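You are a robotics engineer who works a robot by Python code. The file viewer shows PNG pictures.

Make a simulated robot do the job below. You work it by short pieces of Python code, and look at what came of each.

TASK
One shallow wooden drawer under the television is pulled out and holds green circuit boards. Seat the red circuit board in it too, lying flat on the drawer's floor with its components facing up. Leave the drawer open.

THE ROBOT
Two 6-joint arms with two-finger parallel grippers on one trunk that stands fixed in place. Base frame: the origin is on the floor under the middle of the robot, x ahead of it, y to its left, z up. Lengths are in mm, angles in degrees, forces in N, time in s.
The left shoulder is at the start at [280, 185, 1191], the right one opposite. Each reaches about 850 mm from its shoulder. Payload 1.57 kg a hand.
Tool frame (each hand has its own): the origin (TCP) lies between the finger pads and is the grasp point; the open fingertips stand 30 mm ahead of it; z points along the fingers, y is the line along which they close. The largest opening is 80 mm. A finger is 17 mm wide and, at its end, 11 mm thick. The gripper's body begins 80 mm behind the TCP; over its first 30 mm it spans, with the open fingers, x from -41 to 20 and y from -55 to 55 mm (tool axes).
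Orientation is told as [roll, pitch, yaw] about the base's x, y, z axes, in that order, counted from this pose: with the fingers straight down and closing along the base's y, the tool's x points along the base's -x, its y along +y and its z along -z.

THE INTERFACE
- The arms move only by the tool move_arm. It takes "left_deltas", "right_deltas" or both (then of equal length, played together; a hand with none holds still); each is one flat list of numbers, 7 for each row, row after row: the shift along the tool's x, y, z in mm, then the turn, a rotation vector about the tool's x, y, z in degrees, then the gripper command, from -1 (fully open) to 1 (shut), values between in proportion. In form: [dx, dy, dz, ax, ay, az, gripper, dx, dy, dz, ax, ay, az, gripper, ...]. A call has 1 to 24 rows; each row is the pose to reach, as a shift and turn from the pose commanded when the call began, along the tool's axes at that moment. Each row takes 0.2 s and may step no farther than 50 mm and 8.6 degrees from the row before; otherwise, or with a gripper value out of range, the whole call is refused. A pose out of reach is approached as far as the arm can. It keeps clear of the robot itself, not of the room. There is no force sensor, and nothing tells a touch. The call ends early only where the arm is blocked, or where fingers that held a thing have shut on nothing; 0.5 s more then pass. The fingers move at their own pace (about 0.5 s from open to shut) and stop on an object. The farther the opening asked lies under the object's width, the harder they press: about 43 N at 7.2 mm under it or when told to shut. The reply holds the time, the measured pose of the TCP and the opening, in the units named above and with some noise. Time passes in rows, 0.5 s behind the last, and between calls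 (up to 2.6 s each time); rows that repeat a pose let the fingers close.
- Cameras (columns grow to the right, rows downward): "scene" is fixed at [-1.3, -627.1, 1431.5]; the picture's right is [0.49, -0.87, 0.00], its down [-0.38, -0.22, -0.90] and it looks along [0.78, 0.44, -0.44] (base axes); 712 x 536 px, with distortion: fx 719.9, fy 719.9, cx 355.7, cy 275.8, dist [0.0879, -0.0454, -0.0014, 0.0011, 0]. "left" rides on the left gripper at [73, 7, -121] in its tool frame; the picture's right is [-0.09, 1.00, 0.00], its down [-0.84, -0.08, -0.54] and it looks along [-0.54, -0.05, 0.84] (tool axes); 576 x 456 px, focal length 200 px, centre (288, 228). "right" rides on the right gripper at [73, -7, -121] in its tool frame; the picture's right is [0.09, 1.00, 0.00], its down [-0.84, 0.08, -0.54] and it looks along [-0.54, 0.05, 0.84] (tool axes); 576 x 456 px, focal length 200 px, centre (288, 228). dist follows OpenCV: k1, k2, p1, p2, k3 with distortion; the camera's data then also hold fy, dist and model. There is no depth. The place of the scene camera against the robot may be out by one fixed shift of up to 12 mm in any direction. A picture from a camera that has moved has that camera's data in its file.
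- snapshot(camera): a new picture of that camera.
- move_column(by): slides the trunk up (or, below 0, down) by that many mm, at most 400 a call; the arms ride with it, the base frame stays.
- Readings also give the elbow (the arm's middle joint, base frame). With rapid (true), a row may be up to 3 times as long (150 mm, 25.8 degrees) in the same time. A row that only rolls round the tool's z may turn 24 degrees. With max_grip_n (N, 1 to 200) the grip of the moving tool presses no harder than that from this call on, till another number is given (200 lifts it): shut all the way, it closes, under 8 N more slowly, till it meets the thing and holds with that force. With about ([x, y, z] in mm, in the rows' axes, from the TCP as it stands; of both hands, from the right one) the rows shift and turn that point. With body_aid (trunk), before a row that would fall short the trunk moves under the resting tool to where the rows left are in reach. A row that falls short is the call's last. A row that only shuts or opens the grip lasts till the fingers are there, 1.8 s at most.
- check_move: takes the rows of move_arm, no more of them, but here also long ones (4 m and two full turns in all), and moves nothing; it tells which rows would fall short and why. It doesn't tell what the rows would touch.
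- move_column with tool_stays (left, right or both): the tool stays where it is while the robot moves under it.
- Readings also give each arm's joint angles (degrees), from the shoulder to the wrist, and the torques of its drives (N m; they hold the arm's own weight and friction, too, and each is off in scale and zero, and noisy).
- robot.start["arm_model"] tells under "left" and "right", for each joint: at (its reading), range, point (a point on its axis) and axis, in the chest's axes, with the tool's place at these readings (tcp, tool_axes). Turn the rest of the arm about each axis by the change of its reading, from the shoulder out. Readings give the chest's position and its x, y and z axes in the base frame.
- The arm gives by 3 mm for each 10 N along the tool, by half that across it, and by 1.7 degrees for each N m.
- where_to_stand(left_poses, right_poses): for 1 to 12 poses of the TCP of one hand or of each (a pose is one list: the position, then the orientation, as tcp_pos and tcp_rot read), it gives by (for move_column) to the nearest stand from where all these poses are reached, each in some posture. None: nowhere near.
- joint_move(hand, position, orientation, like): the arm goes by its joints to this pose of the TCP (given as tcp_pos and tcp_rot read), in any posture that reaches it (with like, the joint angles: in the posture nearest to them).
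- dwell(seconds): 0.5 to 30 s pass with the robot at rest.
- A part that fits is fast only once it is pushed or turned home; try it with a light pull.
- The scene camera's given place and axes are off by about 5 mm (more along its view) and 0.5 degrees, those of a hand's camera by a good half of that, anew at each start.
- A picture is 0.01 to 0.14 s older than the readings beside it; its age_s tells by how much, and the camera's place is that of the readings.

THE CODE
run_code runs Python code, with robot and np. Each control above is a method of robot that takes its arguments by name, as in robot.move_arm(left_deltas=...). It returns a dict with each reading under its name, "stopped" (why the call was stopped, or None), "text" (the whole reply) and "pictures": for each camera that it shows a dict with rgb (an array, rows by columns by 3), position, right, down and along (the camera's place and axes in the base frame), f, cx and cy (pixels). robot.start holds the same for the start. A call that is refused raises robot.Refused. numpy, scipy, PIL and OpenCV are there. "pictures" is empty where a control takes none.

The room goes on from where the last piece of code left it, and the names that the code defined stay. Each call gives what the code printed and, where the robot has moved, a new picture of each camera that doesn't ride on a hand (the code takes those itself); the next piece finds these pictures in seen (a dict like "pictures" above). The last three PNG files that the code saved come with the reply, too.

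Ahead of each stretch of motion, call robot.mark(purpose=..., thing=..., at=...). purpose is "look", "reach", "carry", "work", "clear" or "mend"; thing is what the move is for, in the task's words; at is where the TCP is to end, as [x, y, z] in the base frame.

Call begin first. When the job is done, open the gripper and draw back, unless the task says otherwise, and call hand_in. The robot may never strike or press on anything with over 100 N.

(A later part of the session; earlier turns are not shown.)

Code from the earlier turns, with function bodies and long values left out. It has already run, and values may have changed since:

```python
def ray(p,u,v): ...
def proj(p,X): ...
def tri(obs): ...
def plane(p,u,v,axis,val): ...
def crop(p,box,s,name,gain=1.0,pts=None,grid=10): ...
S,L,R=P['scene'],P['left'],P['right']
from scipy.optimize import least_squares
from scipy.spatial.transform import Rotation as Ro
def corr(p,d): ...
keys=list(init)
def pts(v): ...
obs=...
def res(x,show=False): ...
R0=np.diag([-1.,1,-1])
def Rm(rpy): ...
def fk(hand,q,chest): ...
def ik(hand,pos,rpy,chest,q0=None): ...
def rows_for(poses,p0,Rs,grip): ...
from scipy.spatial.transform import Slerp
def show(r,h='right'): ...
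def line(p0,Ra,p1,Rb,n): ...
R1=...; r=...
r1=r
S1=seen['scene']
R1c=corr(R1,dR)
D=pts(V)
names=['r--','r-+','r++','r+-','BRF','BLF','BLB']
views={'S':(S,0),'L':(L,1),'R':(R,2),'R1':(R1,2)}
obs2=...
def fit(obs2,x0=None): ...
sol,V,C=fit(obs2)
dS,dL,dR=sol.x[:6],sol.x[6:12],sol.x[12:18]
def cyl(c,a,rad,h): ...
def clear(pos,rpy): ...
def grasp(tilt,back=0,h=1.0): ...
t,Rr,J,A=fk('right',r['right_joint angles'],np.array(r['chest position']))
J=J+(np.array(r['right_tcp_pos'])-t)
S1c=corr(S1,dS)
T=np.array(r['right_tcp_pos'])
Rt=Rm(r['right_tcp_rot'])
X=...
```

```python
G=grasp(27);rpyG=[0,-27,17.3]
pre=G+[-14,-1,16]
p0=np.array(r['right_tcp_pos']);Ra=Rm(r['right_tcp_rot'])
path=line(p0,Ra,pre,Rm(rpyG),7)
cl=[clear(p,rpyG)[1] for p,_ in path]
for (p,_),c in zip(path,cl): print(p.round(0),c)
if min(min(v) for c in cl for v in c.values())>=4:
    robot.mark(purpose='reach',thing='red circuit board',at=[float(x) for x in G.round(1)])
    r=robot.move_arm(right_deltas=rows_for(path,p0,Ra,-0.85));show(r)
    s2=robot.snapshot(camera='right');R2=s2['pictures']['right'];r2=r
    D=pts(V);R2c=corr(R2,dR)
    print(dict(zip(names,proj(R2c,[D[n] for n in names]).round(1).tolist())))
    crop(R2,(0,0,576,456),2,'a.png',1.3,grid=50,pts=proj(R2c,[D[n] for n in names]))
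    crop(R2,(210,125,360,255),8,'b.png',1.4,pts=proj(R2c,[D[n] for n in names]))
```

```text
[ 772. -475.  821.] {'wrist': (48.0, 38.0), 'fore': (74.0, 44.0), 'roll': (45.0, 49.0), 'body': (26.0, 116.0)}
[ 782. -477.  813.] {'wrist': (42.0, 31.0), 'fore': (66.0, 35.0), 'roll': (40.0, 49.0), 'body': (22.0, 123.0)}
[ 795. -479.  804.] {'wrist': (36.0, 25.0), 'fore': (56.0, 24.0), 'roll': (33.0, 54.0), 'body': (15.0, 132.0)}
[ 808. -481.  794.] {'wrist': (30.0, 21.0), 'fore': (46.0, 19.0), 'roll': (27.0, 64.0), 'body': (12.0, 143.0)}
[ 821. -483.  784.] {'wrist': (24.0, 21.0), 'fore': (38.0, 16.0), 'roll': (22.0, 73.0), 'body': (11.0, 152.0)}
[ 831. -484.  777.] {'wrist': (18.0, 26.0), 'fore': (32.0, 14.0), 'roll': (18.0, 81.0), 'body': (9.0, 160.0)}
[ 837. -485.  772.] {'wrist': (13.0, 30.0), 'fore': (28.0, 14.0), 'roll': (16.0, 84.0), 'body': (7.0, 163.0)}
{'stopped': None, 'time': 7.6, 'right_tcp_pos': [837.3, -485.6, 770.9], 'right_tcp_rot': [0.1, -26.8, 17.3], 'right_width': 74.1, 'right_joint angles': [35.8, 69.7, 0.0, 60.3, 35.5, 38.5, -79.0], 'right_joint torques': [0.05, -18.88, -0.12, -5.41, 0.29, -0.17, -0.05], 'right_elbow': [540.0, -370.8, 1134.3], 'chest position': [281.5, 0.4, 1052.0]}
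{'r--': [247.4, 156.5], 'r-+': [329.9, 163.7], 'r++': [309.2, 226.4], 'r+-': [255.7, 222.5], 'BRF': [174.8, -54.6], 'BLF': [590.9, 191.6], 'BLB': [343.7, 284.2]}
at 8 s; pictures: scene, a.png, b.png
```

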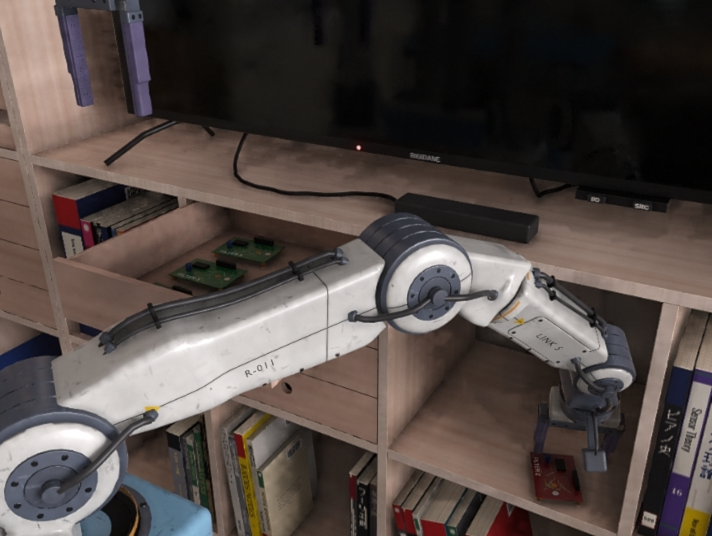

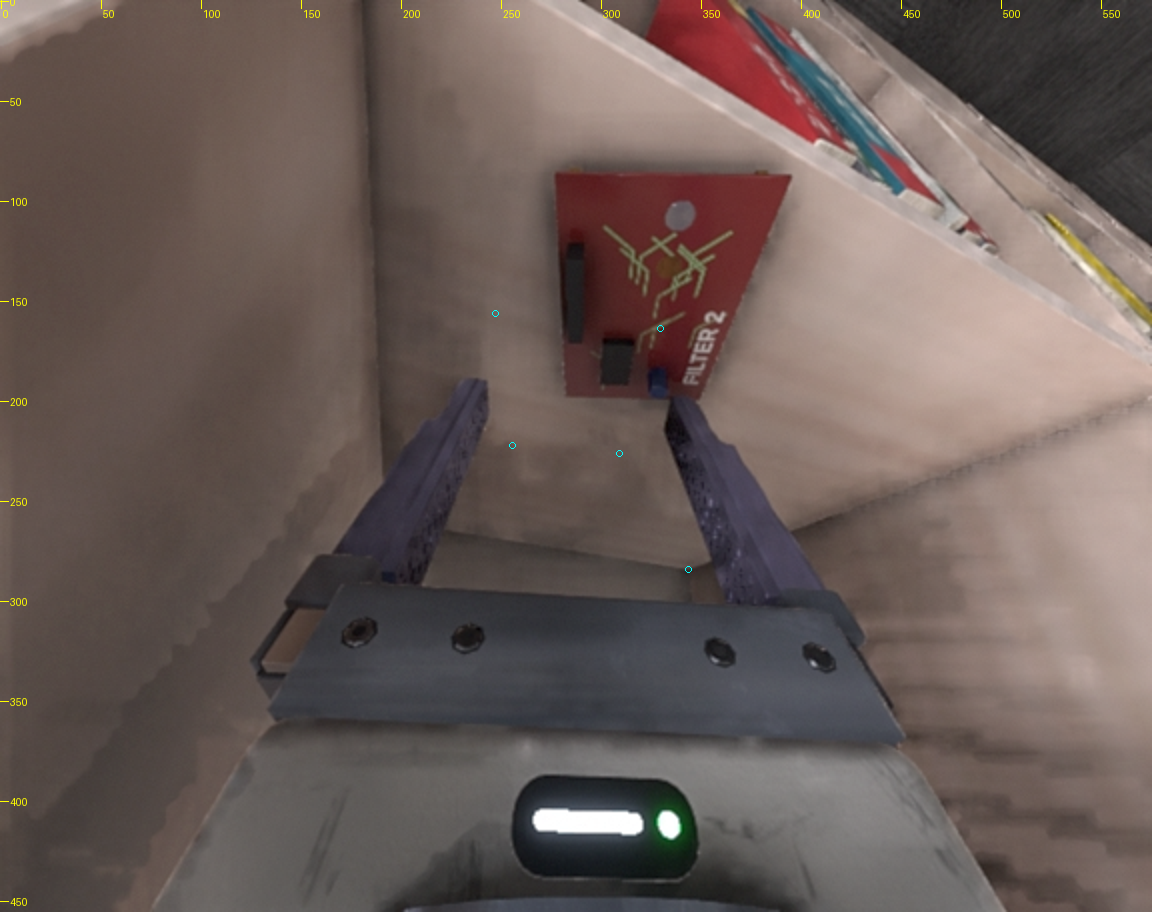

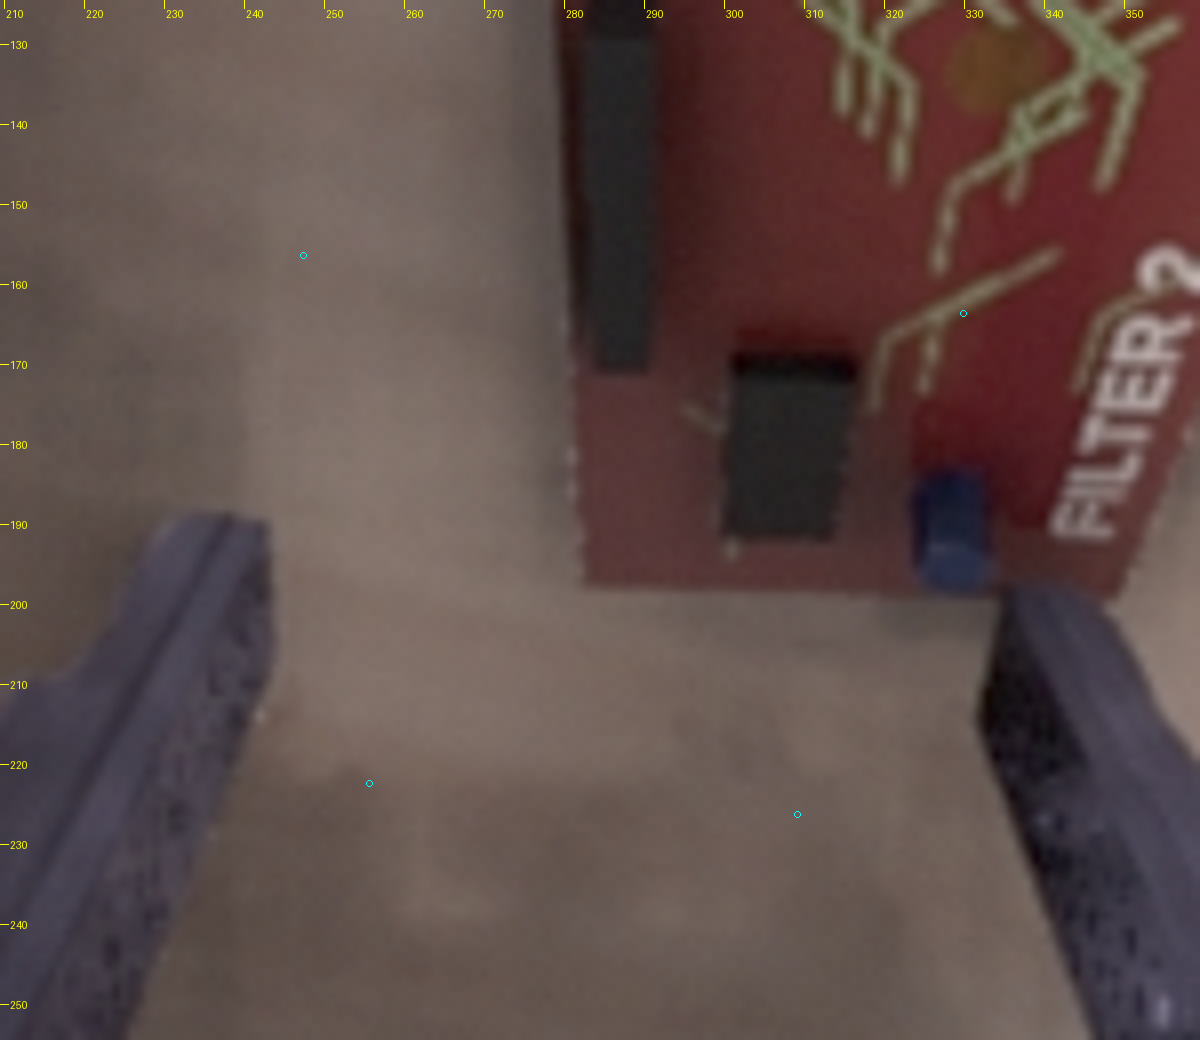

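```python
R2b=robot.snapshot(camera='right')['pictures']['right'];S2=robot.snapshot(camera='scene')['pictures']['scene']
print(R2['position'],R2b['position'],np.abs(R2b['rgb'].astype(int)-R2['rgb'])[80:205,270:400].mean())
crop(R2b,(265,70,405,210),8,'a.png',1.4)
crop(S2,(515,420,630,515),10,'b.png',1.5)
```

```text
[ 724.4 -526.1  846.1] [ 724.4 -526.1  846.1] 2.6951384615384617
at 8 s; pictures: a.png, b.png
```

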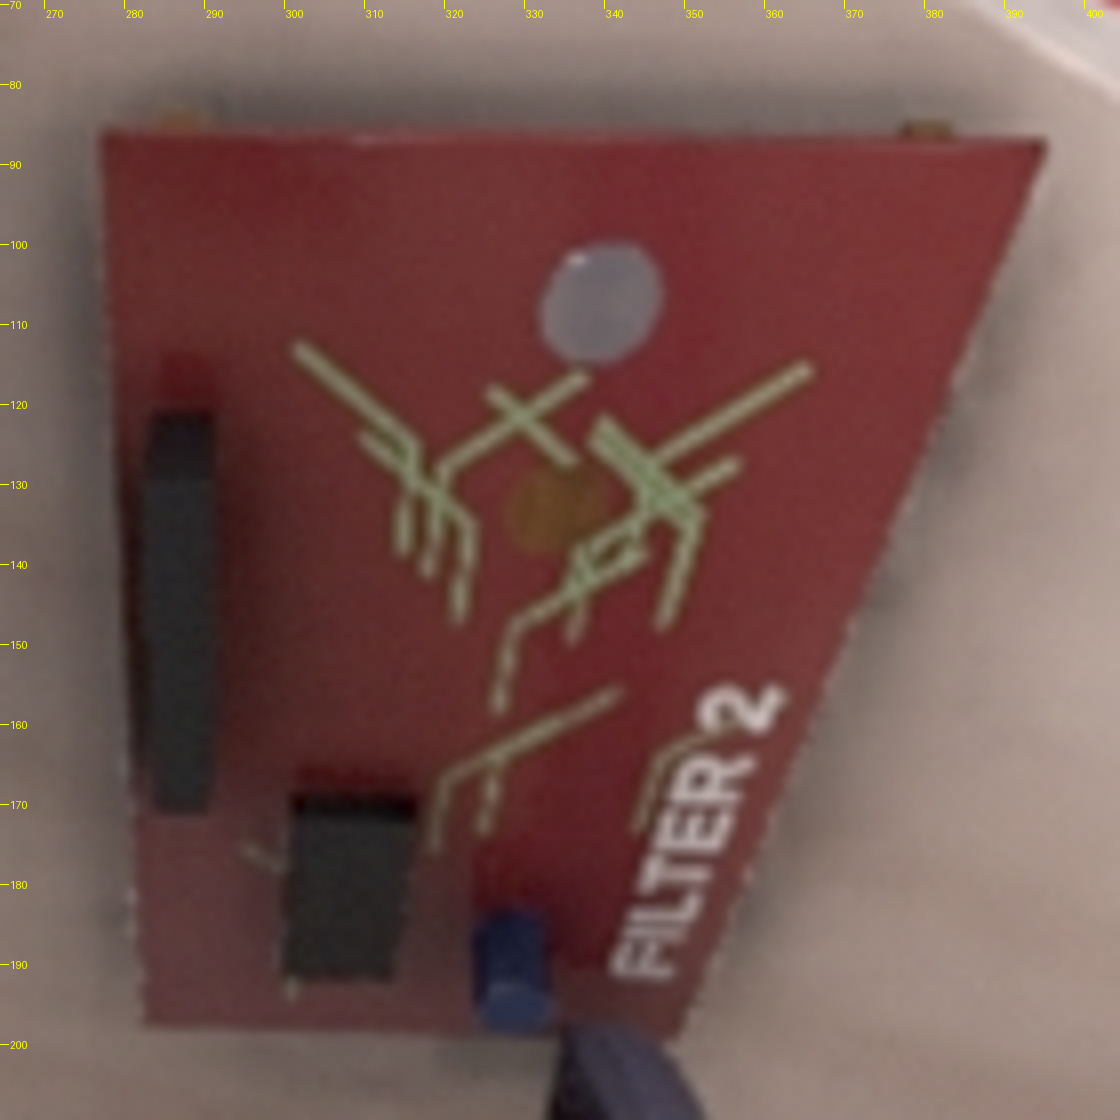

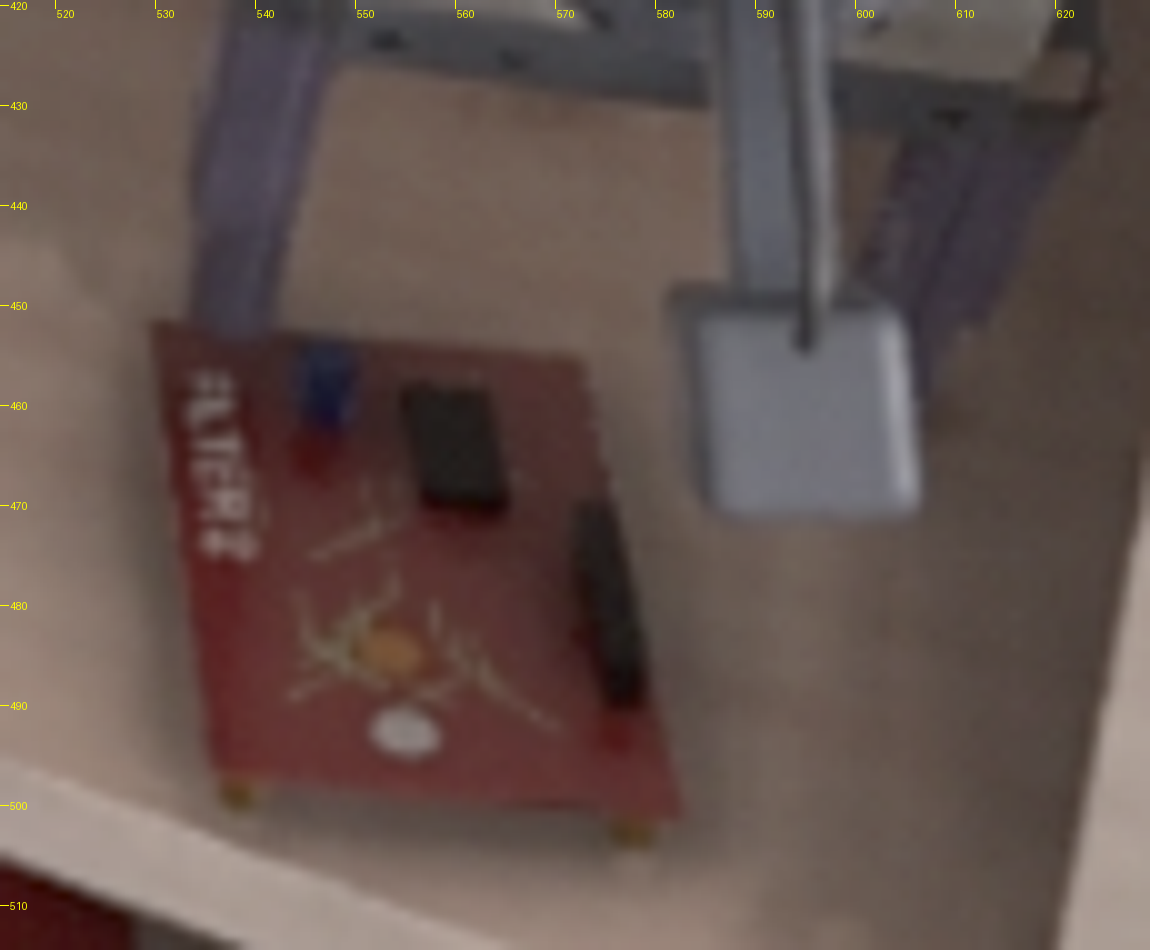

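```python
_pts=pts
oldn=18+len(keys)
keys=keys+['r2x','r2y','r2a']
class O: pass
o=O();o.x=np.r_[sol.x[:oldn],810,-472,22];sol=o
def pts(v):
    D=_pts(v);a=np.radians(v['r2a']);u=np.array([np.cos(a),np.sin(a),0]);w=np.array([-np.sin(a),np.cos(a),0]);Cc=np.array([v['r2x'],v['r2y'],v['rz']])
    for i,si in(('-',-1),('+',1)):
        for j,sj in(('-',-1),('+',1)): D['r2'+i+j]=Cc+si*u*v['bl']/2+sj*w*v['bw']/2
    D['f1']=np.array(r1['right_tcp_pos'])+Rm(r1['right_tcp_rot'])@[8,45.5,29.5]
    D['f2']=np.array(r2['right_tcp_pos'])+Rm(r2['right_tcp_rot'])@[8,42.5,29.5]
    return D
views['R2']=(R2b,2)
obs3=obs2+[('R2','r2--',277.1,86),('R2','r2-+',395.6,87.3),('R2','r2++',349.2,199.4),('R2','r2+-',282.4,197.7),('R2','BLB',343.5,284),
('S','r2--',583,501),('S','r2-+',535.9,496.5),('S','r2++',529.4,451.6),('S','r2+-',572.8,455.1),('S','f1',515,449),('S','f2',537,453.3)]
sol,V,C=fit(obs3);dS,dL,dR=sol.x[:6],sol.x[6:12],sol.x[12:18]
# PnP with nominal 90x60 in hand camera alone
def pnp(cam,uv,x0):
    loc=np.array([[-45,-30,0],[-45,30,0],[45,30,0],[45,-30,0.]])
    f=lambda x:(proj(cam,x[:3]+Ro.from_euler('xyz',x[3:],degrees=True).apply(loc))-np.array(uv)).ravel()
    s=least_squares(f,x0);return s.x.round(1),s.fun.round(1)
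uv=[(277.1,86),(395.6,87.3),(349.2,199.4),(282.4,197.7)]
print(pnp(corr(R2b,dR),uv,[810,-472,732,0,0,22]));print(pnp(R2b,uv,[810,-472,732,0,0,22]))
T=np.array(r2['right_tcp_pos']);Rt=Rm(r2['right_tcp_rot'])
print('cam in tool',Rt.T@(R2b['position']-T), Rm(r1['right_tcp_rot']).T@(R1['position']-np.array(r1['right_tcp_pos'])))
X=T+np.array([[x,y,z] for x in(-8.5,8.5) for y in(-48,-37,37,48) for z in (30,)]+[[x,y,z] for x in(-8.5,8.5) for y in(-37,37) for z in (0,-30,-60)])@Rt.T
crop(R2b,(150,170,430,380),4,'a.png',1.6,pts=proj(corr(R2b,dR),X),grid=20)
```

```text
S TLF [1.1 0.3]
L BRF [ 1.5 -0.7]
R g2-+ [1.1 0.1]
S fR-+ [ 1.3 -0.3]
S fR-- [-1.4 -0.7]
R fR++ [-1.   1.8]
L fL-- [ 0.2 -1.4]
[[ 1.69  5.84 12.39 -0.4  -0.43  0.26]
 [ 1.6  -2.72 -0.81 -0.03  0.   -0.14]
 [-2.88 -0.12 -0.62 -0.28  0.24  0.04]]
[[ 0.08 -0.11 -0.04 -0.    0.   -0.01]
 [-0.62  0.21 -0.01 -0.03 -0.04  0.01]
 [ 0.77 -0.25 -0.12  0.03  0.05 -0.  ]
 [-0.17  0.03  0.09 -0.02  0.01  0.  ]]
th 0.1±0.2, xf 751.4±1.2, yl -246.3±1.0, yr -566.4±1.0, zf 725.2±1.5, zt 1052.6±1.0, xb 1100.9±2.5, dx 512.7±1.0, dyr -227.7±1.0, dyl 93.1±1.6, dzt 1052.2±1.0, dzb 972.7±1.2, rx 860.2±1.6, ry -481.1±1.1, rz 733.8±1.4, ra 17.8±0.3, bl 89.5±0.5, bw 59.2±0.3, gz 985.2±1.1, g1x 587.6±1.1, g1y -2.7±1.1, g1a 84.9±0.6, g2x 678.7±1.3, g2y -2.8±1.1, g2a 91.5±0.5, g3x 769.0±1.6, g3y -2.9±1.3, g3a 94.2±0.6, r2x 806.6±1.4, r2y -474.5±1.0, r2a 22.5±0.2
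(array([ 8.072e+02, -4.739e+02,  7.326e+02, -3.000e-01, -3.000e-01,
        2.240e+01]), array([ 0. , -0. , -0. ,  0.1,  0.1, -0.1, -0.1,  0. ]))
(array([ 8.065e+02, -4.718e+02,  7.318e+02, -5.000e-01, -0.000e+00,
        2.220e+01]), array([ 0. , -0. , -0. ,  0.1,  0.1, -0.1, -0.1,  0. ]))
cam in tool [  73.05808077   -4.88272801 -121.16260067] [  71.30315287   -7.87628063 -120.14876027]
at 8 s; pictures: a.png
```

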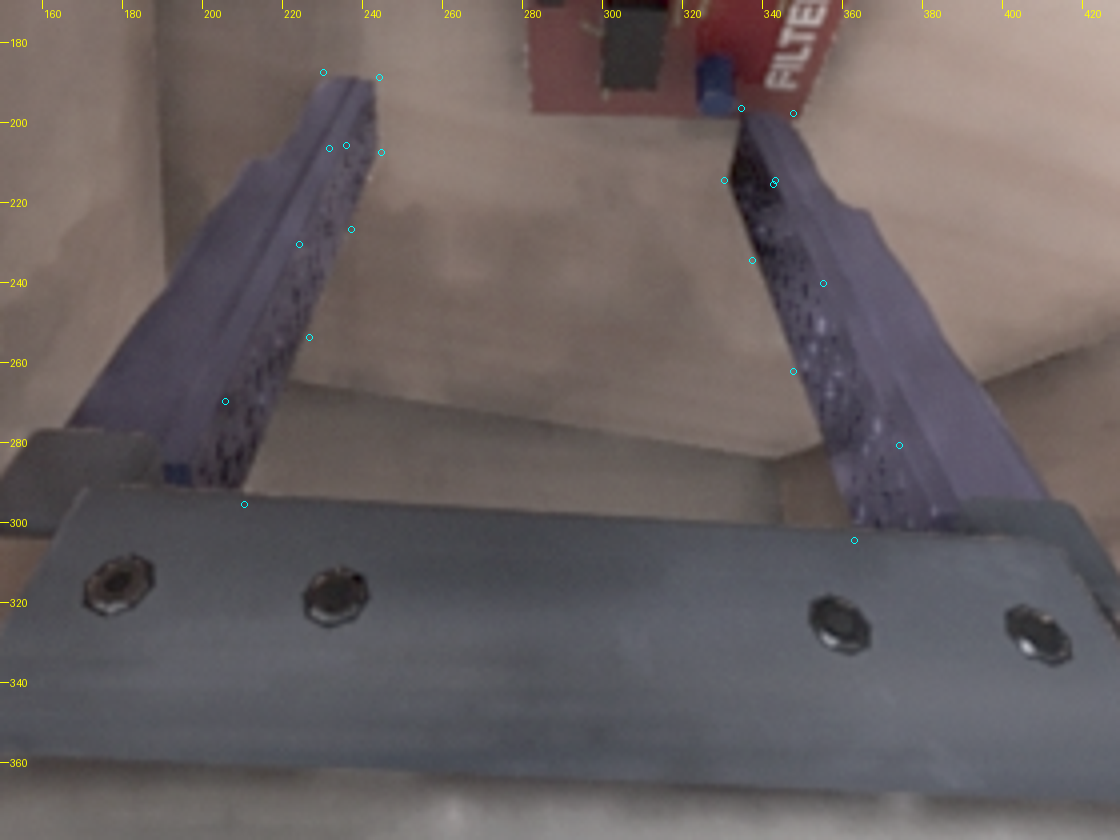

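```python
V0=dict(V);V['rx'],V['ry'],V['ra'],V['zf']=807,-474.2,22.4,725
a=np.radians(22.4);U=np.array([np.cos(a),np.sin(a),0]);W=np.array([-np.sin(a),np.cos(a),0]);B=np.array([807,-474.2,733]);Bm=np.array([U,W,[0,0,1]])
print('cap base',Bm@(plane(corr(R2b,dR),328,186,2,733)-B),'cap top',Bm@(plane(corr(R2b,dR),329,195.5,2,743)-B))
for tilt in(12,15,18,20):
    g=grasp(tilt);print(tilt,g.round(1),clear(g,[0,-tilt,22.4]),clear(g+[0,0,12],[0,-tilt,22.4])[1])
tilt=18
Rg=Rm([0,-tilt,22.4]);G=grasp(tilt,back=2)
tip0=T+Rt@[0,0,30];tip1=G+Rg@[0,0,30]+[0,0,11]
l0=Bm@(tip0-B);l1=Bm@(tip1-B);print(l0,l1)
ctrl=np.array([l0,[l0[0],-4,l0[2]+7],[l1[0]+8,0,l0[2]+7],l1])
sl=Slerp([0,1],Ro.from_matrix([Rt,Rg]));path=[]
for t in np.arange(1,7)/6:
    l=np.array([(1-t)**3,3*t*(1-t)**2,3*t*t*(1-t),t**3])@ctrl;Rr=sl(t**1.6).as_matrix()
    p=B+Bm.T@l-Rr@[0,0,30];path.append((p,Rr))
    print(p.round(0),(Bm@(p+Rr@[8.5,37,30]-B)).round(0),(Bm@(p+Rr@[8.5,-37,30]-B)).round(0),clear(p,Ro.from_matrix(Rr@R0).as_euler('xyz',degrees=True))[1])
```

```text
cap base [28.35246777  8.43193757  0.        ] cap top [28.29812021  8.56249921 10.        ]
12 [ 805.2 -474.9  757.1] (array([ 32.7,  70. ,   0. ,  58.6,  13.9,  45.3, -64.3]), {'wrist': (21.0, 32.0), 'fore': (39.0, -0.0), 'roll': (38.0, 92.0), 'body': (23.0, 179.0)}) {'wrist': (21.0, 20.0), 'fore': (39.0, -12.0), 'roll': (38.0, 80.0), 'body': (23.0, 167.0)}
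15 [ 803.7 -475.6  757.2] (array([ 33.8,  68.9,   0. ,  61.8,  18.6,  42.4, -69.2]), {'wrist': (17.0, 33.0), 'fore': (38.0, 6.0), 'roll': (33.0, 93.0), 'body': (21.0, 179.0)}) {'wrist': (16.0, 21.0), 'fore': (38.0, -1.0), 'roll': (33.0, 80.0), 'body': (21.0, 167.0)}
18 [ 802.2 -476.2  757.2] (array([ 34.9,  68. ,  -0. ,  64.6,  23.9,  39.9, -74.7]), {'wrist': (21.0, 35.0), 'fore': (38.0, 14.0), 'roll': (29.0, 93.0), 'body': (18.0, 178.0)}) {'wrist': (21.0, 23.0), 'fore': (38.0, 7.0), 'roll': (29.0, 82.0), 'body': (18.0, 166.0)}
20 [ 801.2 -476.6  757.1] (array([ 35.6,  67.5,  -0. ,  66.3,  27.7,  38.6, -78.7]), {'wrist': (25.0, 36.0), 'fore': (39.0, 20.0), 'roll': (27.0, 94.0), 'body': (17.0, 177.0)}) {'wrist': (25.0, 25.0), 'fore': (39.0, 13.0), 'roll': (27.0, 82.0), 'body': (17.0, 166.0)}
[ 37.14695288 -23.23651605  11.12246623] [ 2.08398039e+00 -4.64731914e-14  6.62664445e+00]
[ 832. -479.  774.] [31. 23. 10.] [ 24. -51.  10.] {'wrist': (20.0, 27.0), 'fore': (34.0, 13.0), 'roll': (24.0, 82.0), 'body': (14.0, 162.0)}
[ 826. -475.  776.] [25. 29. 12.] [ 19. -45.  12.] {'wrist': (25.0, 24.0), 'fore': (38.0, 12.0), 'roll': (27.0, 80.0), 'body': (18.0, 160.0)}
[ 818. -474.  776.] [17. 33. 12.] [ 13. -41.  12.] {'wrist': (27.0, 22.0), 'fore': (41.0, 11.0), 'roll': (29.0, 78.0), 'body': (19.0, 159.0)}
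[ 811. -474.  775.] [ 8. 36. 11.] [  5. -38.  11.] {'wrist': (28.0, 21.0), 'fore': (42.0, 11.0), 'roll': (30.0, 78.0), 'body': (20.0, 160.0)}
[ 804. -475.  773.] [ 0. 37.  8.] [ -1. -37.   9.] {'wrist': (26.0, 22.0), 'fore': (41.0, 11.0), 'roll': (29.0, 80.0), 'body': (19.0, 163.0)}
[ 800. -477.  768.] [-6. 37.  4.] [ -6. -37.   4.] {'wrist': (22.0, 24.0), 'fore': (39.0, 9.0), 'roll': (29.0, 82.0), 'body': (18.0, 167.0)}
at 8 s; pictures: none, as the robot has not moved
```

```python
tilt=20
Rg=Rm([0,-tilt,22.4]);G=grasp(tilt,back=1)
tip1=G+Rg@[0,0,30]+[0,0,10];l1=Bm@(tip1-B)
ctrl=np.array([l0,[l0[0],-4,l0[2]+7],[l1[0]+8,0,l0[2]+7],l1])
sl=Slerp([0,1],Ro.from_matrix([Rt,Rg]));path=[]
for t in np.arange(1,7)/6:
    l=np.array([(1-t)**3,3*t*(1-t)**2,3*t*t*(1-t),t**3])@ctrl;Rr=sl(t**1.4).as_matrix()
    path.append((B+Bm.T@l-Rr@[0,0,30],Rr))
robot.mark(purpose='reach',thing='red circuit board',at=[float(x) for x in G.round(1)])
cmdp,cmdR=pre.copy(),Rm(rpyG)
r=robot.move_arm(right_deltas=rows_for(path,cmdp,cmdR,-0.85));show(r);cmdp,cmdR=path[-1];print(cmdp);r3=r
R3=robot.snapshot(camera='right')['pictures']['right']
loc=np.array([[-45,-30,0],[-45,30,0],[45,30,0],[45,-30,0.]])
crop(R3,(210,115,370,255),8,'b.png',1.5,pts=proj(corr(R3,dR),B+loc@Bm))
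S3=robot.snapshot(camera='scene')['pictures']['scene']
crop(S3,(505,420,620,515),10,'c.png',1.5)
```

```text
{'stopped': None, 'time': 9.2, 'right_tcp_pos': [800.2, -477.8, 768.2], 'right_tcp_rot': [0.1, -20.0, 22.0], 'right_width': 74.1, 'right_joint angles': [35.7, 66.4, 0.0, 66.4, 27.3, 39.6, -77.7], 'right_joint torques': [0.11, -18.3, -0.19, -5.14, 0.13, -0.03, 0.02], 'right_elbow': [534.5, -370.0, 1150.2], 'chest position': [281.5, 0.4, 1052.0]}
[ 800.27557605 -476.97160755  767.09794984]
at 9 s; pictures: scene, b.png, c.png
```

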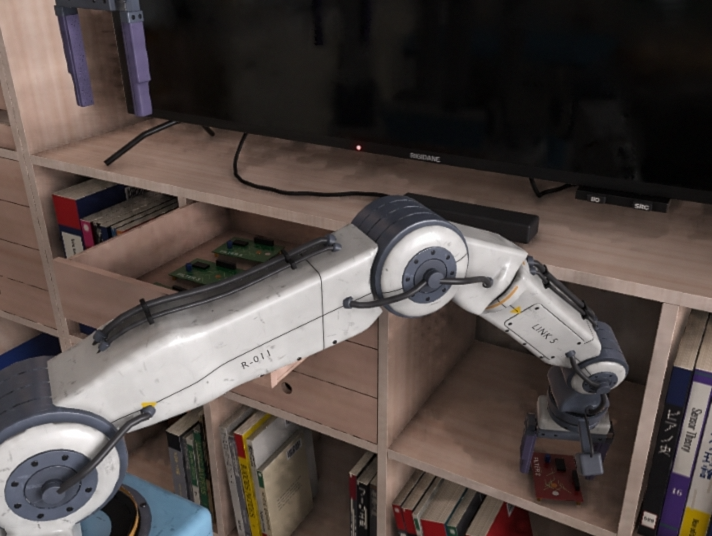

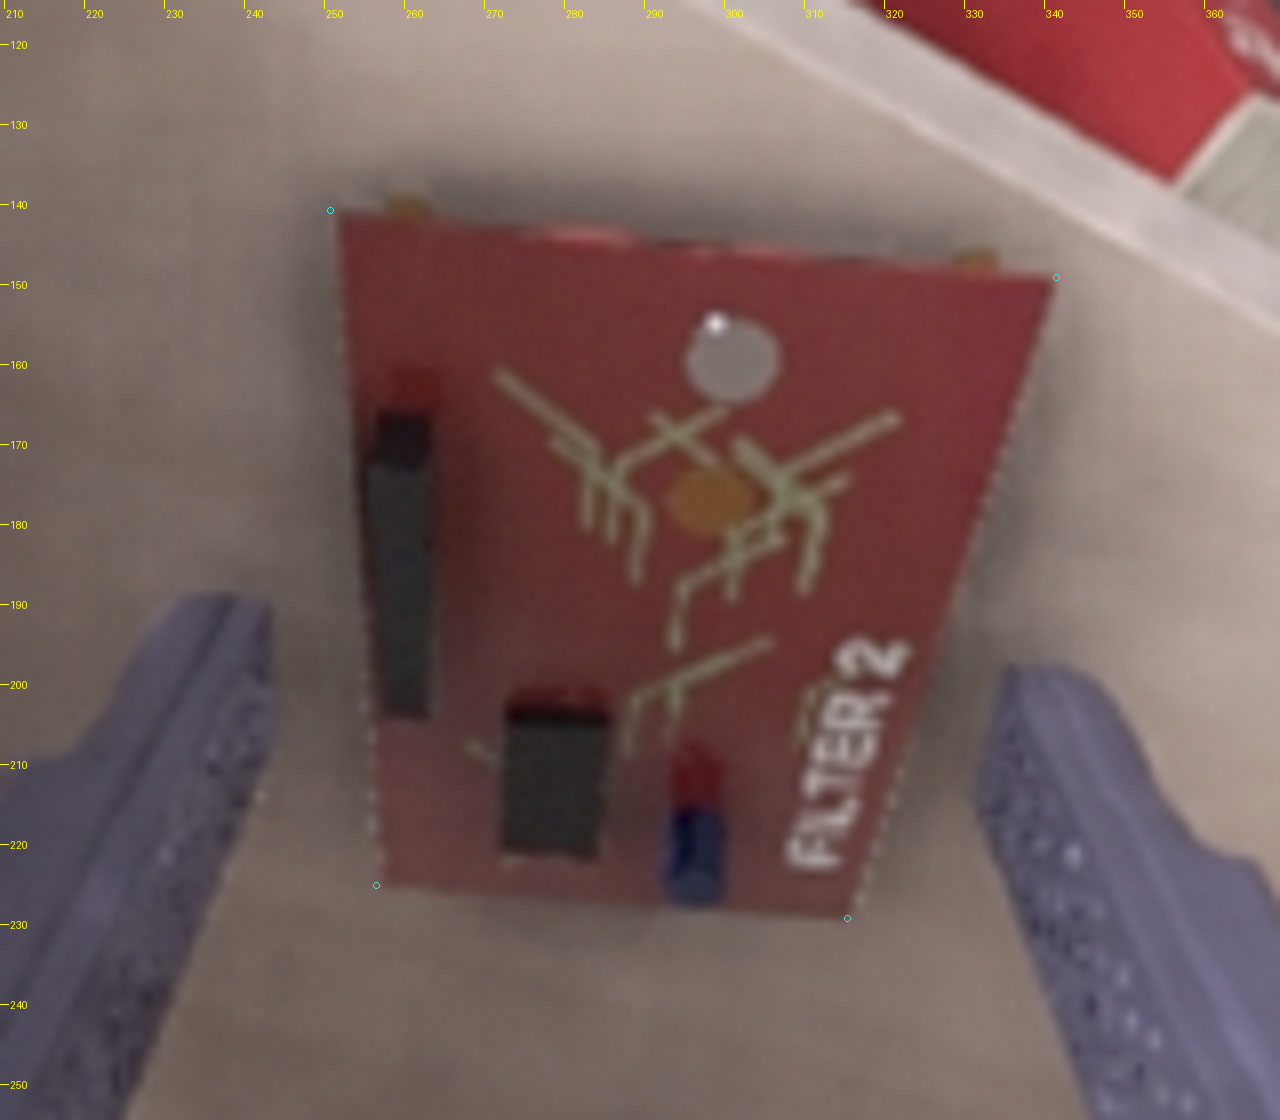

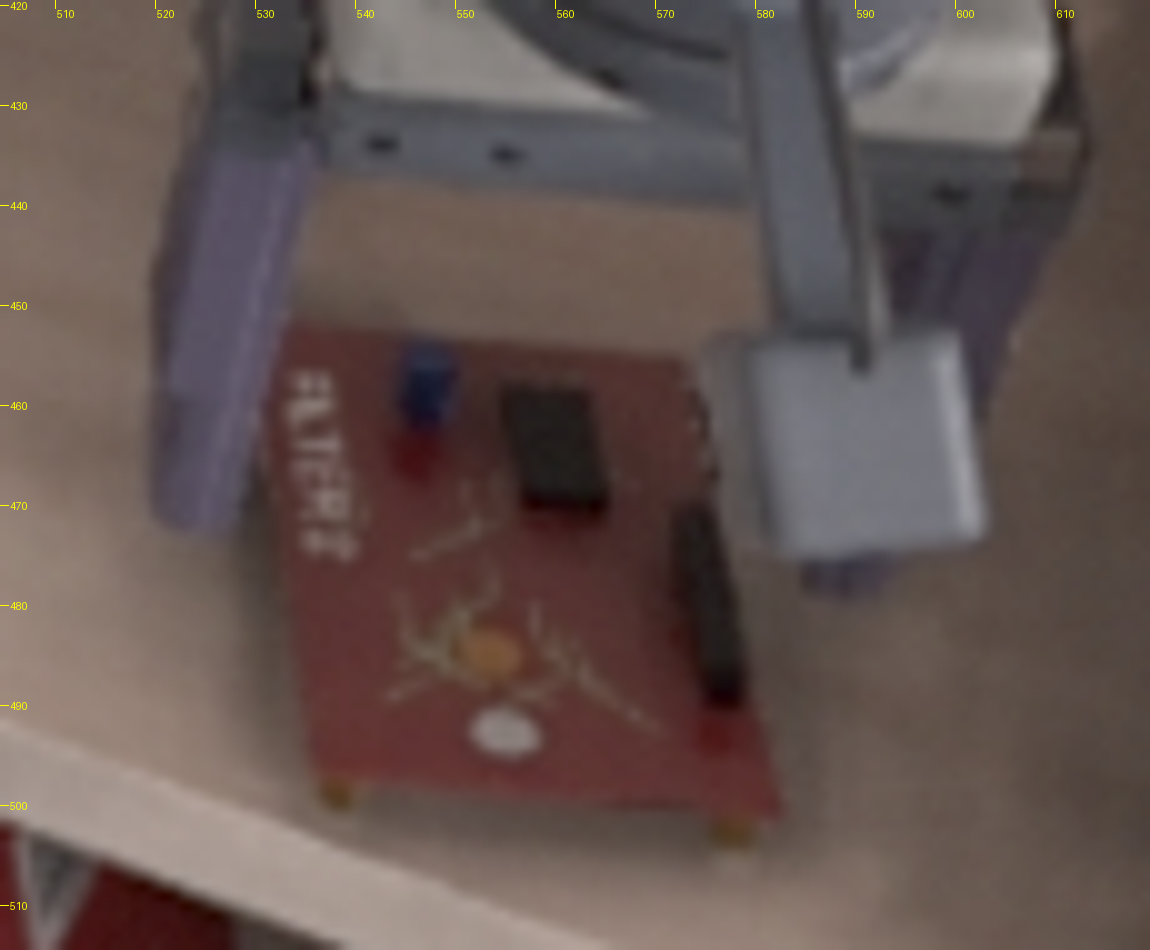

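```python
print(pnp(corr(R3,dR),[(251.5,141),(341.6,149),(316,229.4),(256.8,225)],[807,-474,732,0,0,22]))
G2=G+W*0.6
path=line(cmdp,cmdR,G2,Rg,3)+[(G2,Rg)]
r=robot.move_arm(right_deltas=rows_for(path,cmdp,cmdR,[-0.85,-0.85,-0.85,1]),max_grip_n=16);show(r);cmdp,cmdR=path[-1];print(cmdp,r['text']);r4=r
R4=robot.snapshot(camera='right')['pictures']['right']
crop(R4,(210,115,370,255),8,'b.png',1.5,pts=proj(corr(R4,dR),B+loc@Bm))
S4=robot.snapshot(camera='scene')['pictures']['scene']
crop(S4,(505,420,620,515),10,'c.png',1.5)
```

```text
(array([ 8.072e+02, -4.738e+02,  7.325e+02,  1.000e-01, -2.000e-01,
        2.250e+01]), array([-0.1, -0.1,  0.1,  0.1, -0.2, -0.1,  0.3,  0.2]))
{'stopped': None, 'time': 12.0, 'right_tcp_pos': [799.3, -476.9, 757.1], 'right_tcp_rot': [0.0, -20.0, 22.0], 'right_width': 59.4, 'right_joint angles': [35.6, 67.5, 0.0, 66.4, 27.8, 38.6, -78.3], 'right_joint torques': [-0.61, -18.84, -0.15, -4.33, 0.24, -0.11, -0.04], 'right_elbow': [537.9, -367.4, 1146.4], 'chest position': [281.5, 0.4, 1052.0]}
[ 800.04693382 -476.41687993  757.09794984] time: 12.0
left_tcp_pos: [593.2, 35.0, 1250.9]
left_tcp_rot: [0.0, 0.0, 0.0]
left_width: 79.8
left_joint angles: [-25.8, 6.5, 0.0, 70.0, 0.0, 103.5, 25.8]
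left_joint torques: [1.22, -9.05, 0.88, -5.43, -0.06, 0.02, -0.09]
left_elbow: [346.4, 155.3, 1373.6]
right_tcp_pos: [799.3, -476.9, 757.1]
right_tcp_rot: [0.0, -20.0, 22.0]
right_width: 59.4
right_joint angles: [35.6, 67.5, 0.0, 66.4, 27.8, 38.6, -78.3]
right_joint torques: [-0.61, -18.84, -0.15, -4.33, 0.24, -0.11, -0.04]
right_elbow: [537.9, -367.4, 1146.4]
right joints allow a turn about the tool's z of: [250.0, -90.0]
trunk travel left (down, up): [-646.0, 344.0]
chest position: [281.5, 0.4, 1052.0]
chest axes: [[1.0, 0.0, -0.0001], [0.0, 1.0, 0.0001], [0.0001, -0.0001, 1.0]]
at 12 s; pictures: scene, b.png, c.png
```

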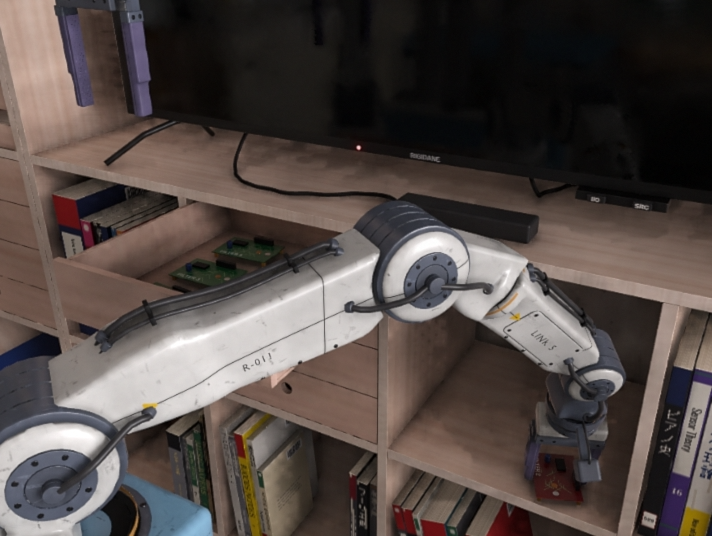

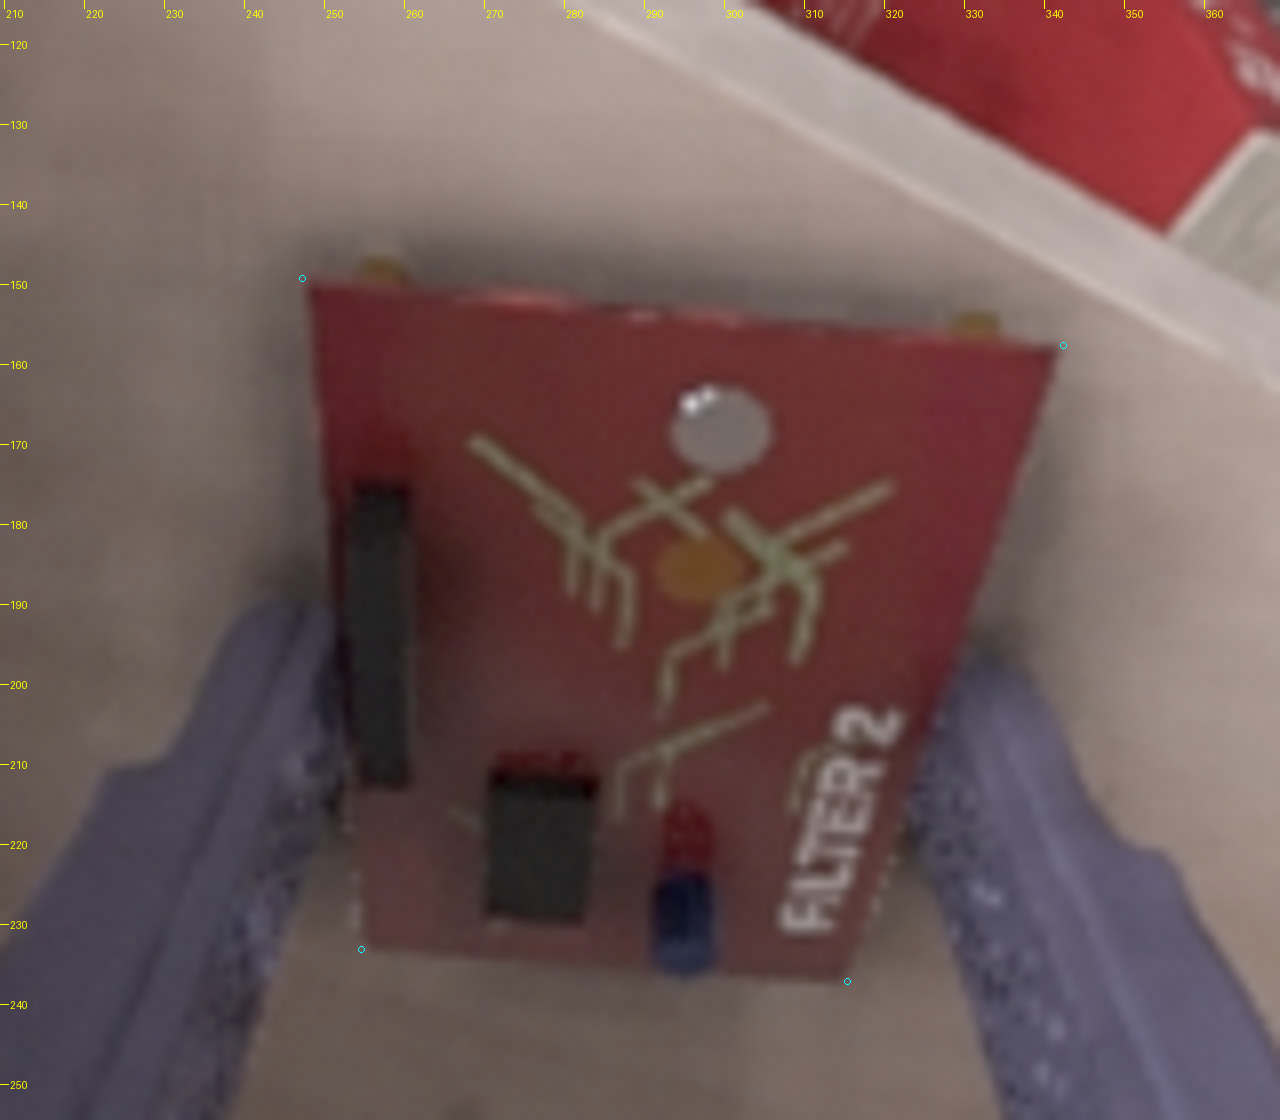

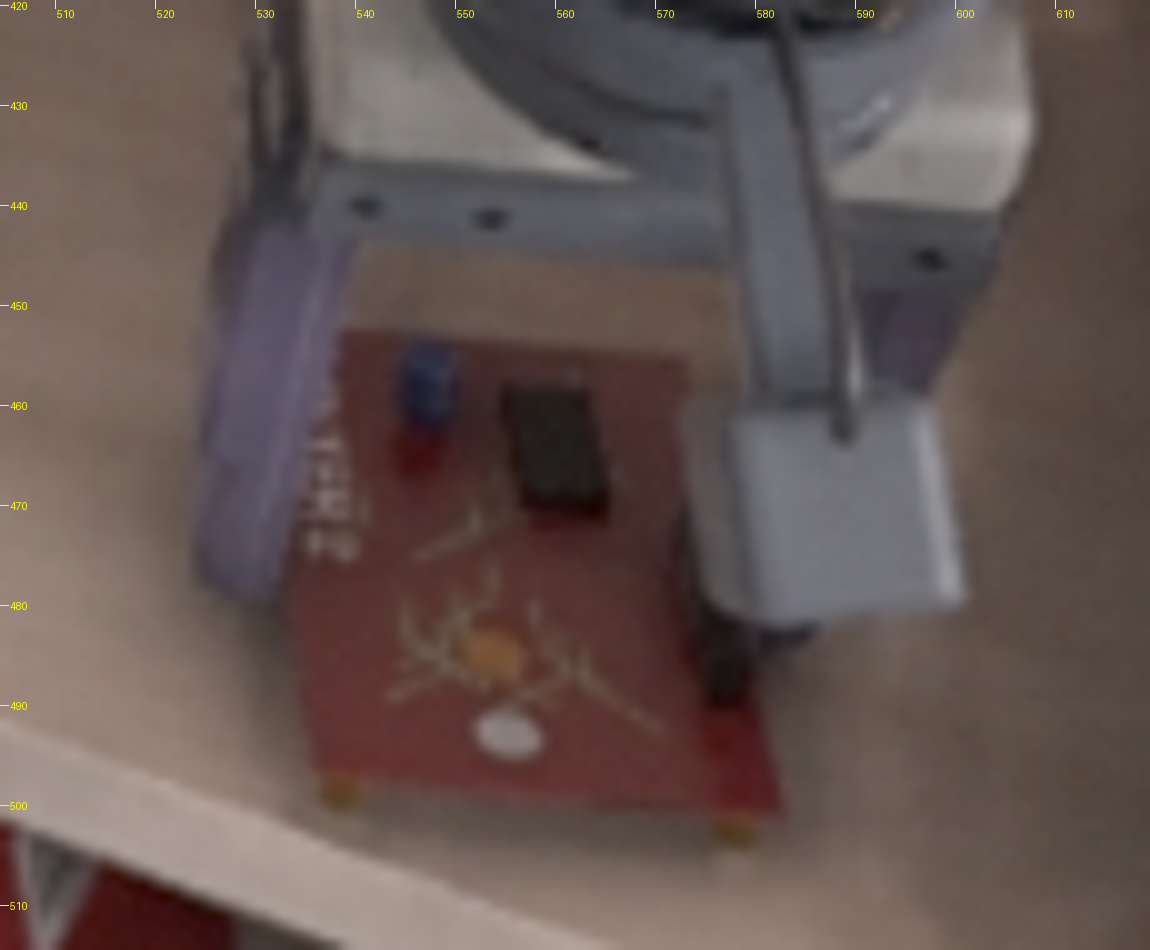

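```python
from scipy.interpolate import PchipInterpolator, CubicSpline
wp=np.array([[790,-476,772,22.4],[735,-465,797,21],[670,-430,885,17],[640,-380,1010,11],[636,-325,1108,7],[641,-245,1132,3],[650,-165,1118,0.5],[656,-137,1072,0],[657,-135,1035,0]],float)
d=np.r_[0,np.cumsum(np.linalg.norm(np.diff(wp[:,:3],axis=0),axis=1))];sp=PchipInterpolator(d,wp)
n=21;t=np.arange(1,n+1)/n;s=0.35*t+0.65*(3*t**2-2*t**3)
carry=[(w[:3],Rm([0,-20,w[3]])) for w in sp(s*d[-1])]
for w in sp(s*d[-1]):
    q,c=clear(w[:3],[0,-20,w[3]]);print(w.round(0),q,min(min(v) for v in c.values()))
print(np.linalg.norm(np.diff([p for p,_ in carry],axis=0),axis=1).max(),clear(wp[0,:3],[0,-20,22.4]))
print(robot.check_move(right_deltas=rows_for(carry,cmdp,cmdR,1))['text'])
```

```text
[ 776. -474.  776.   22.] [ 37.   61.5  -0.   75.8  30.   35.9 -82.5] 20.0
[ 757. -471.  784.   22.] [ 37.9  58.   -0.   82.   32.   33.8 -85.5] 31.0
[ 737. -466.  796.   21.] [ 38.8  54.    0.   88.4  34.1  31.8 -88.3] 48.0
[ 717. -458.  813.   20.] [ 39.6  49.2  -0.   95.   35.8  30.4 -90.1] 58.0
[ 696. -449.  838.   19.] [ 40.2  43.3  -0.  101.6  36.5  29.7 -90.5] 74.0
[ 677. -437.  868.   18.] [ 40.5  36.6  -0.  107.4  35.6  30.  -88.5] 87.0
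[ 664. -424.  901.   16.] [ 40.2  30.1   0.  111.5  33.2  31.3 -84. ] 79.0
[ 653. -410.  937.   14.] [ 39.5  23.2  -0.  114.4  29.7  33.9 -77.6] 78.0
[ 644. -395.  976.   13.] [ 38.3  16.4   0.  115.9  25.7  37.7 -69.9] 83.0
[ 640. -378. 1015.   11.] [ 36.3  10.3  -0.  115.6  21.9  42.3 -61.8] 89.0
[ 637. -359. 1058.    9.] [ 33.7   4.9  -0.  113.4  18.2  48.3 -53.6] 92.0
[ 636. -338. 1096.    8.] [ 30.4   0.5   0.  110.8  15.2  53.7 -45.6] 95.0
[ 636. -308. 1117.    6.] [ 25.3  -2.8  -0.  110.3  12.4  55.9 -36.8] 96.0
[ 639. -267. 1130.    4.] [ 17.4  -5.5   0.  110.6   8.6  56.5 -24.9] 96.0
[ 642. -228. 1131.    2.] [  9.3  -6.7  -0.  111.4   4.8  55.7 -13.7] 94.0
[ 6.470e+02 -1.900e+02  1.126e+03  1.000e+00] [  1.4  -6.5   0.  112.3   1.1  54.2  -3. ] 91.0
[ 650. -163. 1117.    0.] [ -4.2  -5.4  -0.  113.1  -1.6  52.4   4.5] 88.0
[ 654. -144. 1094.    0.] [ -7.7  -3.5  -0.  115.7  -3.5  48.1   9.5] 84.0
[ 656. -137. 1069.    0.] [ -9.1  -1.7   0.  118.7  -4.5  43.3  11.9] 82.0
[ 657. -135. 1050.    0.] [ -9.3  -0.2   0.  121.2  -5.   39.4  12.7] 82.0
[ 657. -135. 1035.    0.] [ -9.4   1.    0.  123.   -5.4  36.3  13.2] 81.0
46.82149060125371 (array([ 36.3,  64.1,  -0. ,  70.9,  28.4,  37.9, -80.2]), {'wrist': (32.0, 25.0), 'fore': (45.0, 20.0), 'roll': (31.0, 80.0), 'body': (17.0, 164.0)})
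every row is in reach
at 12 s; pictures: scene
```

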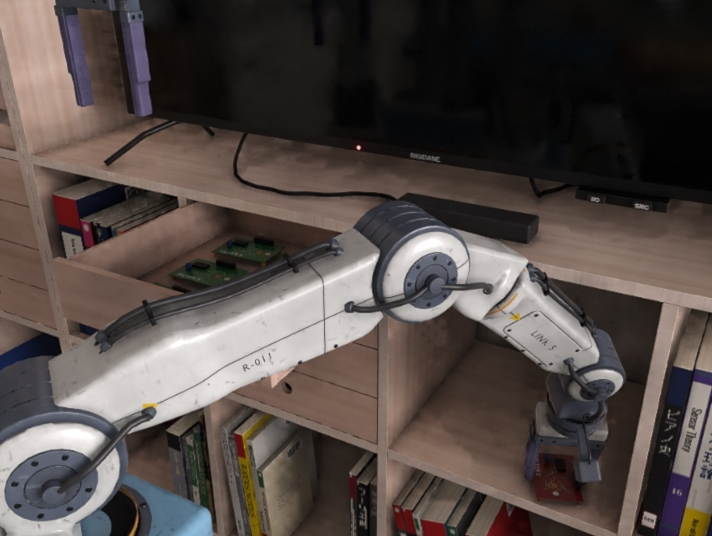

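```python
def redmask(p):
    a=p['rgb'].astype(float);m=(a[...,0]>1.8*a[...,1])&(a[...,0]>1.8*a[...,2])&(a[...,0]>30)
    o=np.zeros_like(m);o[145:242,243:346]=m[145:242,243:346];return o
robot.mark(purpose='carry',thing='red circuit board',at=[657,-135,1008.5])
path=[(cmdp+[-2,0,7],cmdR),(wp[0,:3],cmdR)]
r=robot.move_arm(right_deltas=rows_for(path,cmdp,cmdR,1));show(r);cmdp,cmdR=path[-1]
R5=robot.snapshot(camera='right')['pictures']['right']
m4,m5=redmask(R4),redmask(R5);iou=(m4&m5).sum()/(m4|m5).sum();print(iou,m4.sum(),m5.sum())
if not r['stopped'] and r['right_width']>56 and iou>0.8:
    r=robot.move_arm(right_deltas=rows_for(carry,cmdp,cmdR,1));show(r);cmdp,cmdR=carry[-1]
r6=r
R6=robot.snapshot(camera='right')['pictures']['right'];L6=robot.snapshot(camera='left')['pictures']['left']
D=pts(V0);gn=[g+k for g in('g1','g2','g3') for k in('--','-+','++','+-')]
crop(R6,(0,0,576,456),2,'a.png',1.3,grid=50)
crop(R6,(220,40,576,300),4,'b.png',1.4,pts=proj(corr(R6,dR),[D[k] for k in gn]),grid=20)
crop(L6,(85,80,340,260),5,'c.png',1.3)
```

```text
{'stopped': None, 'time': 13.0, 'right_tcp_pos': [789.6, -477.1, 771.8], 'right_tcp_rot': [0.1, -20.1, 21.9], 'right_width': 59.4, 'right_joint angles': [36.2, 64.2, 0.0, 70.5, 28.3, 38.0, -79.6], 'right_joint torques': [-0.61, -19.12, -0.13, -4.54, 0.25, -0.2, 0.02], 'right_elbow': [531.9, -369.2, 1160.2], 'chest position': [281.5, 0.4, 1052.0]}
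0.9428503108560498 4054 4071
{'stopped': None, 'time': 18.0, 'right_tcp_pos': [657.7, -136.2, 1035.5], 'right_tcp_rot': [0.2, -20.0, -0.4], 'right_width': 59.4, 'right_joint angles': [-9.3, 1.3, 0.0, 122.4, -5.3, 36.6, 13.4], 'right_joint torques': [-0.46, -6.94, -0.17, -5.85, -0.15, -0.34, 0.02], 'right_elbow': [322.3, -177.3, 1380.9], 'chest position': [281.5, 0.5, 1052.0]}
at 18 s; pictures: scene, a.png, b.png, c.png
```

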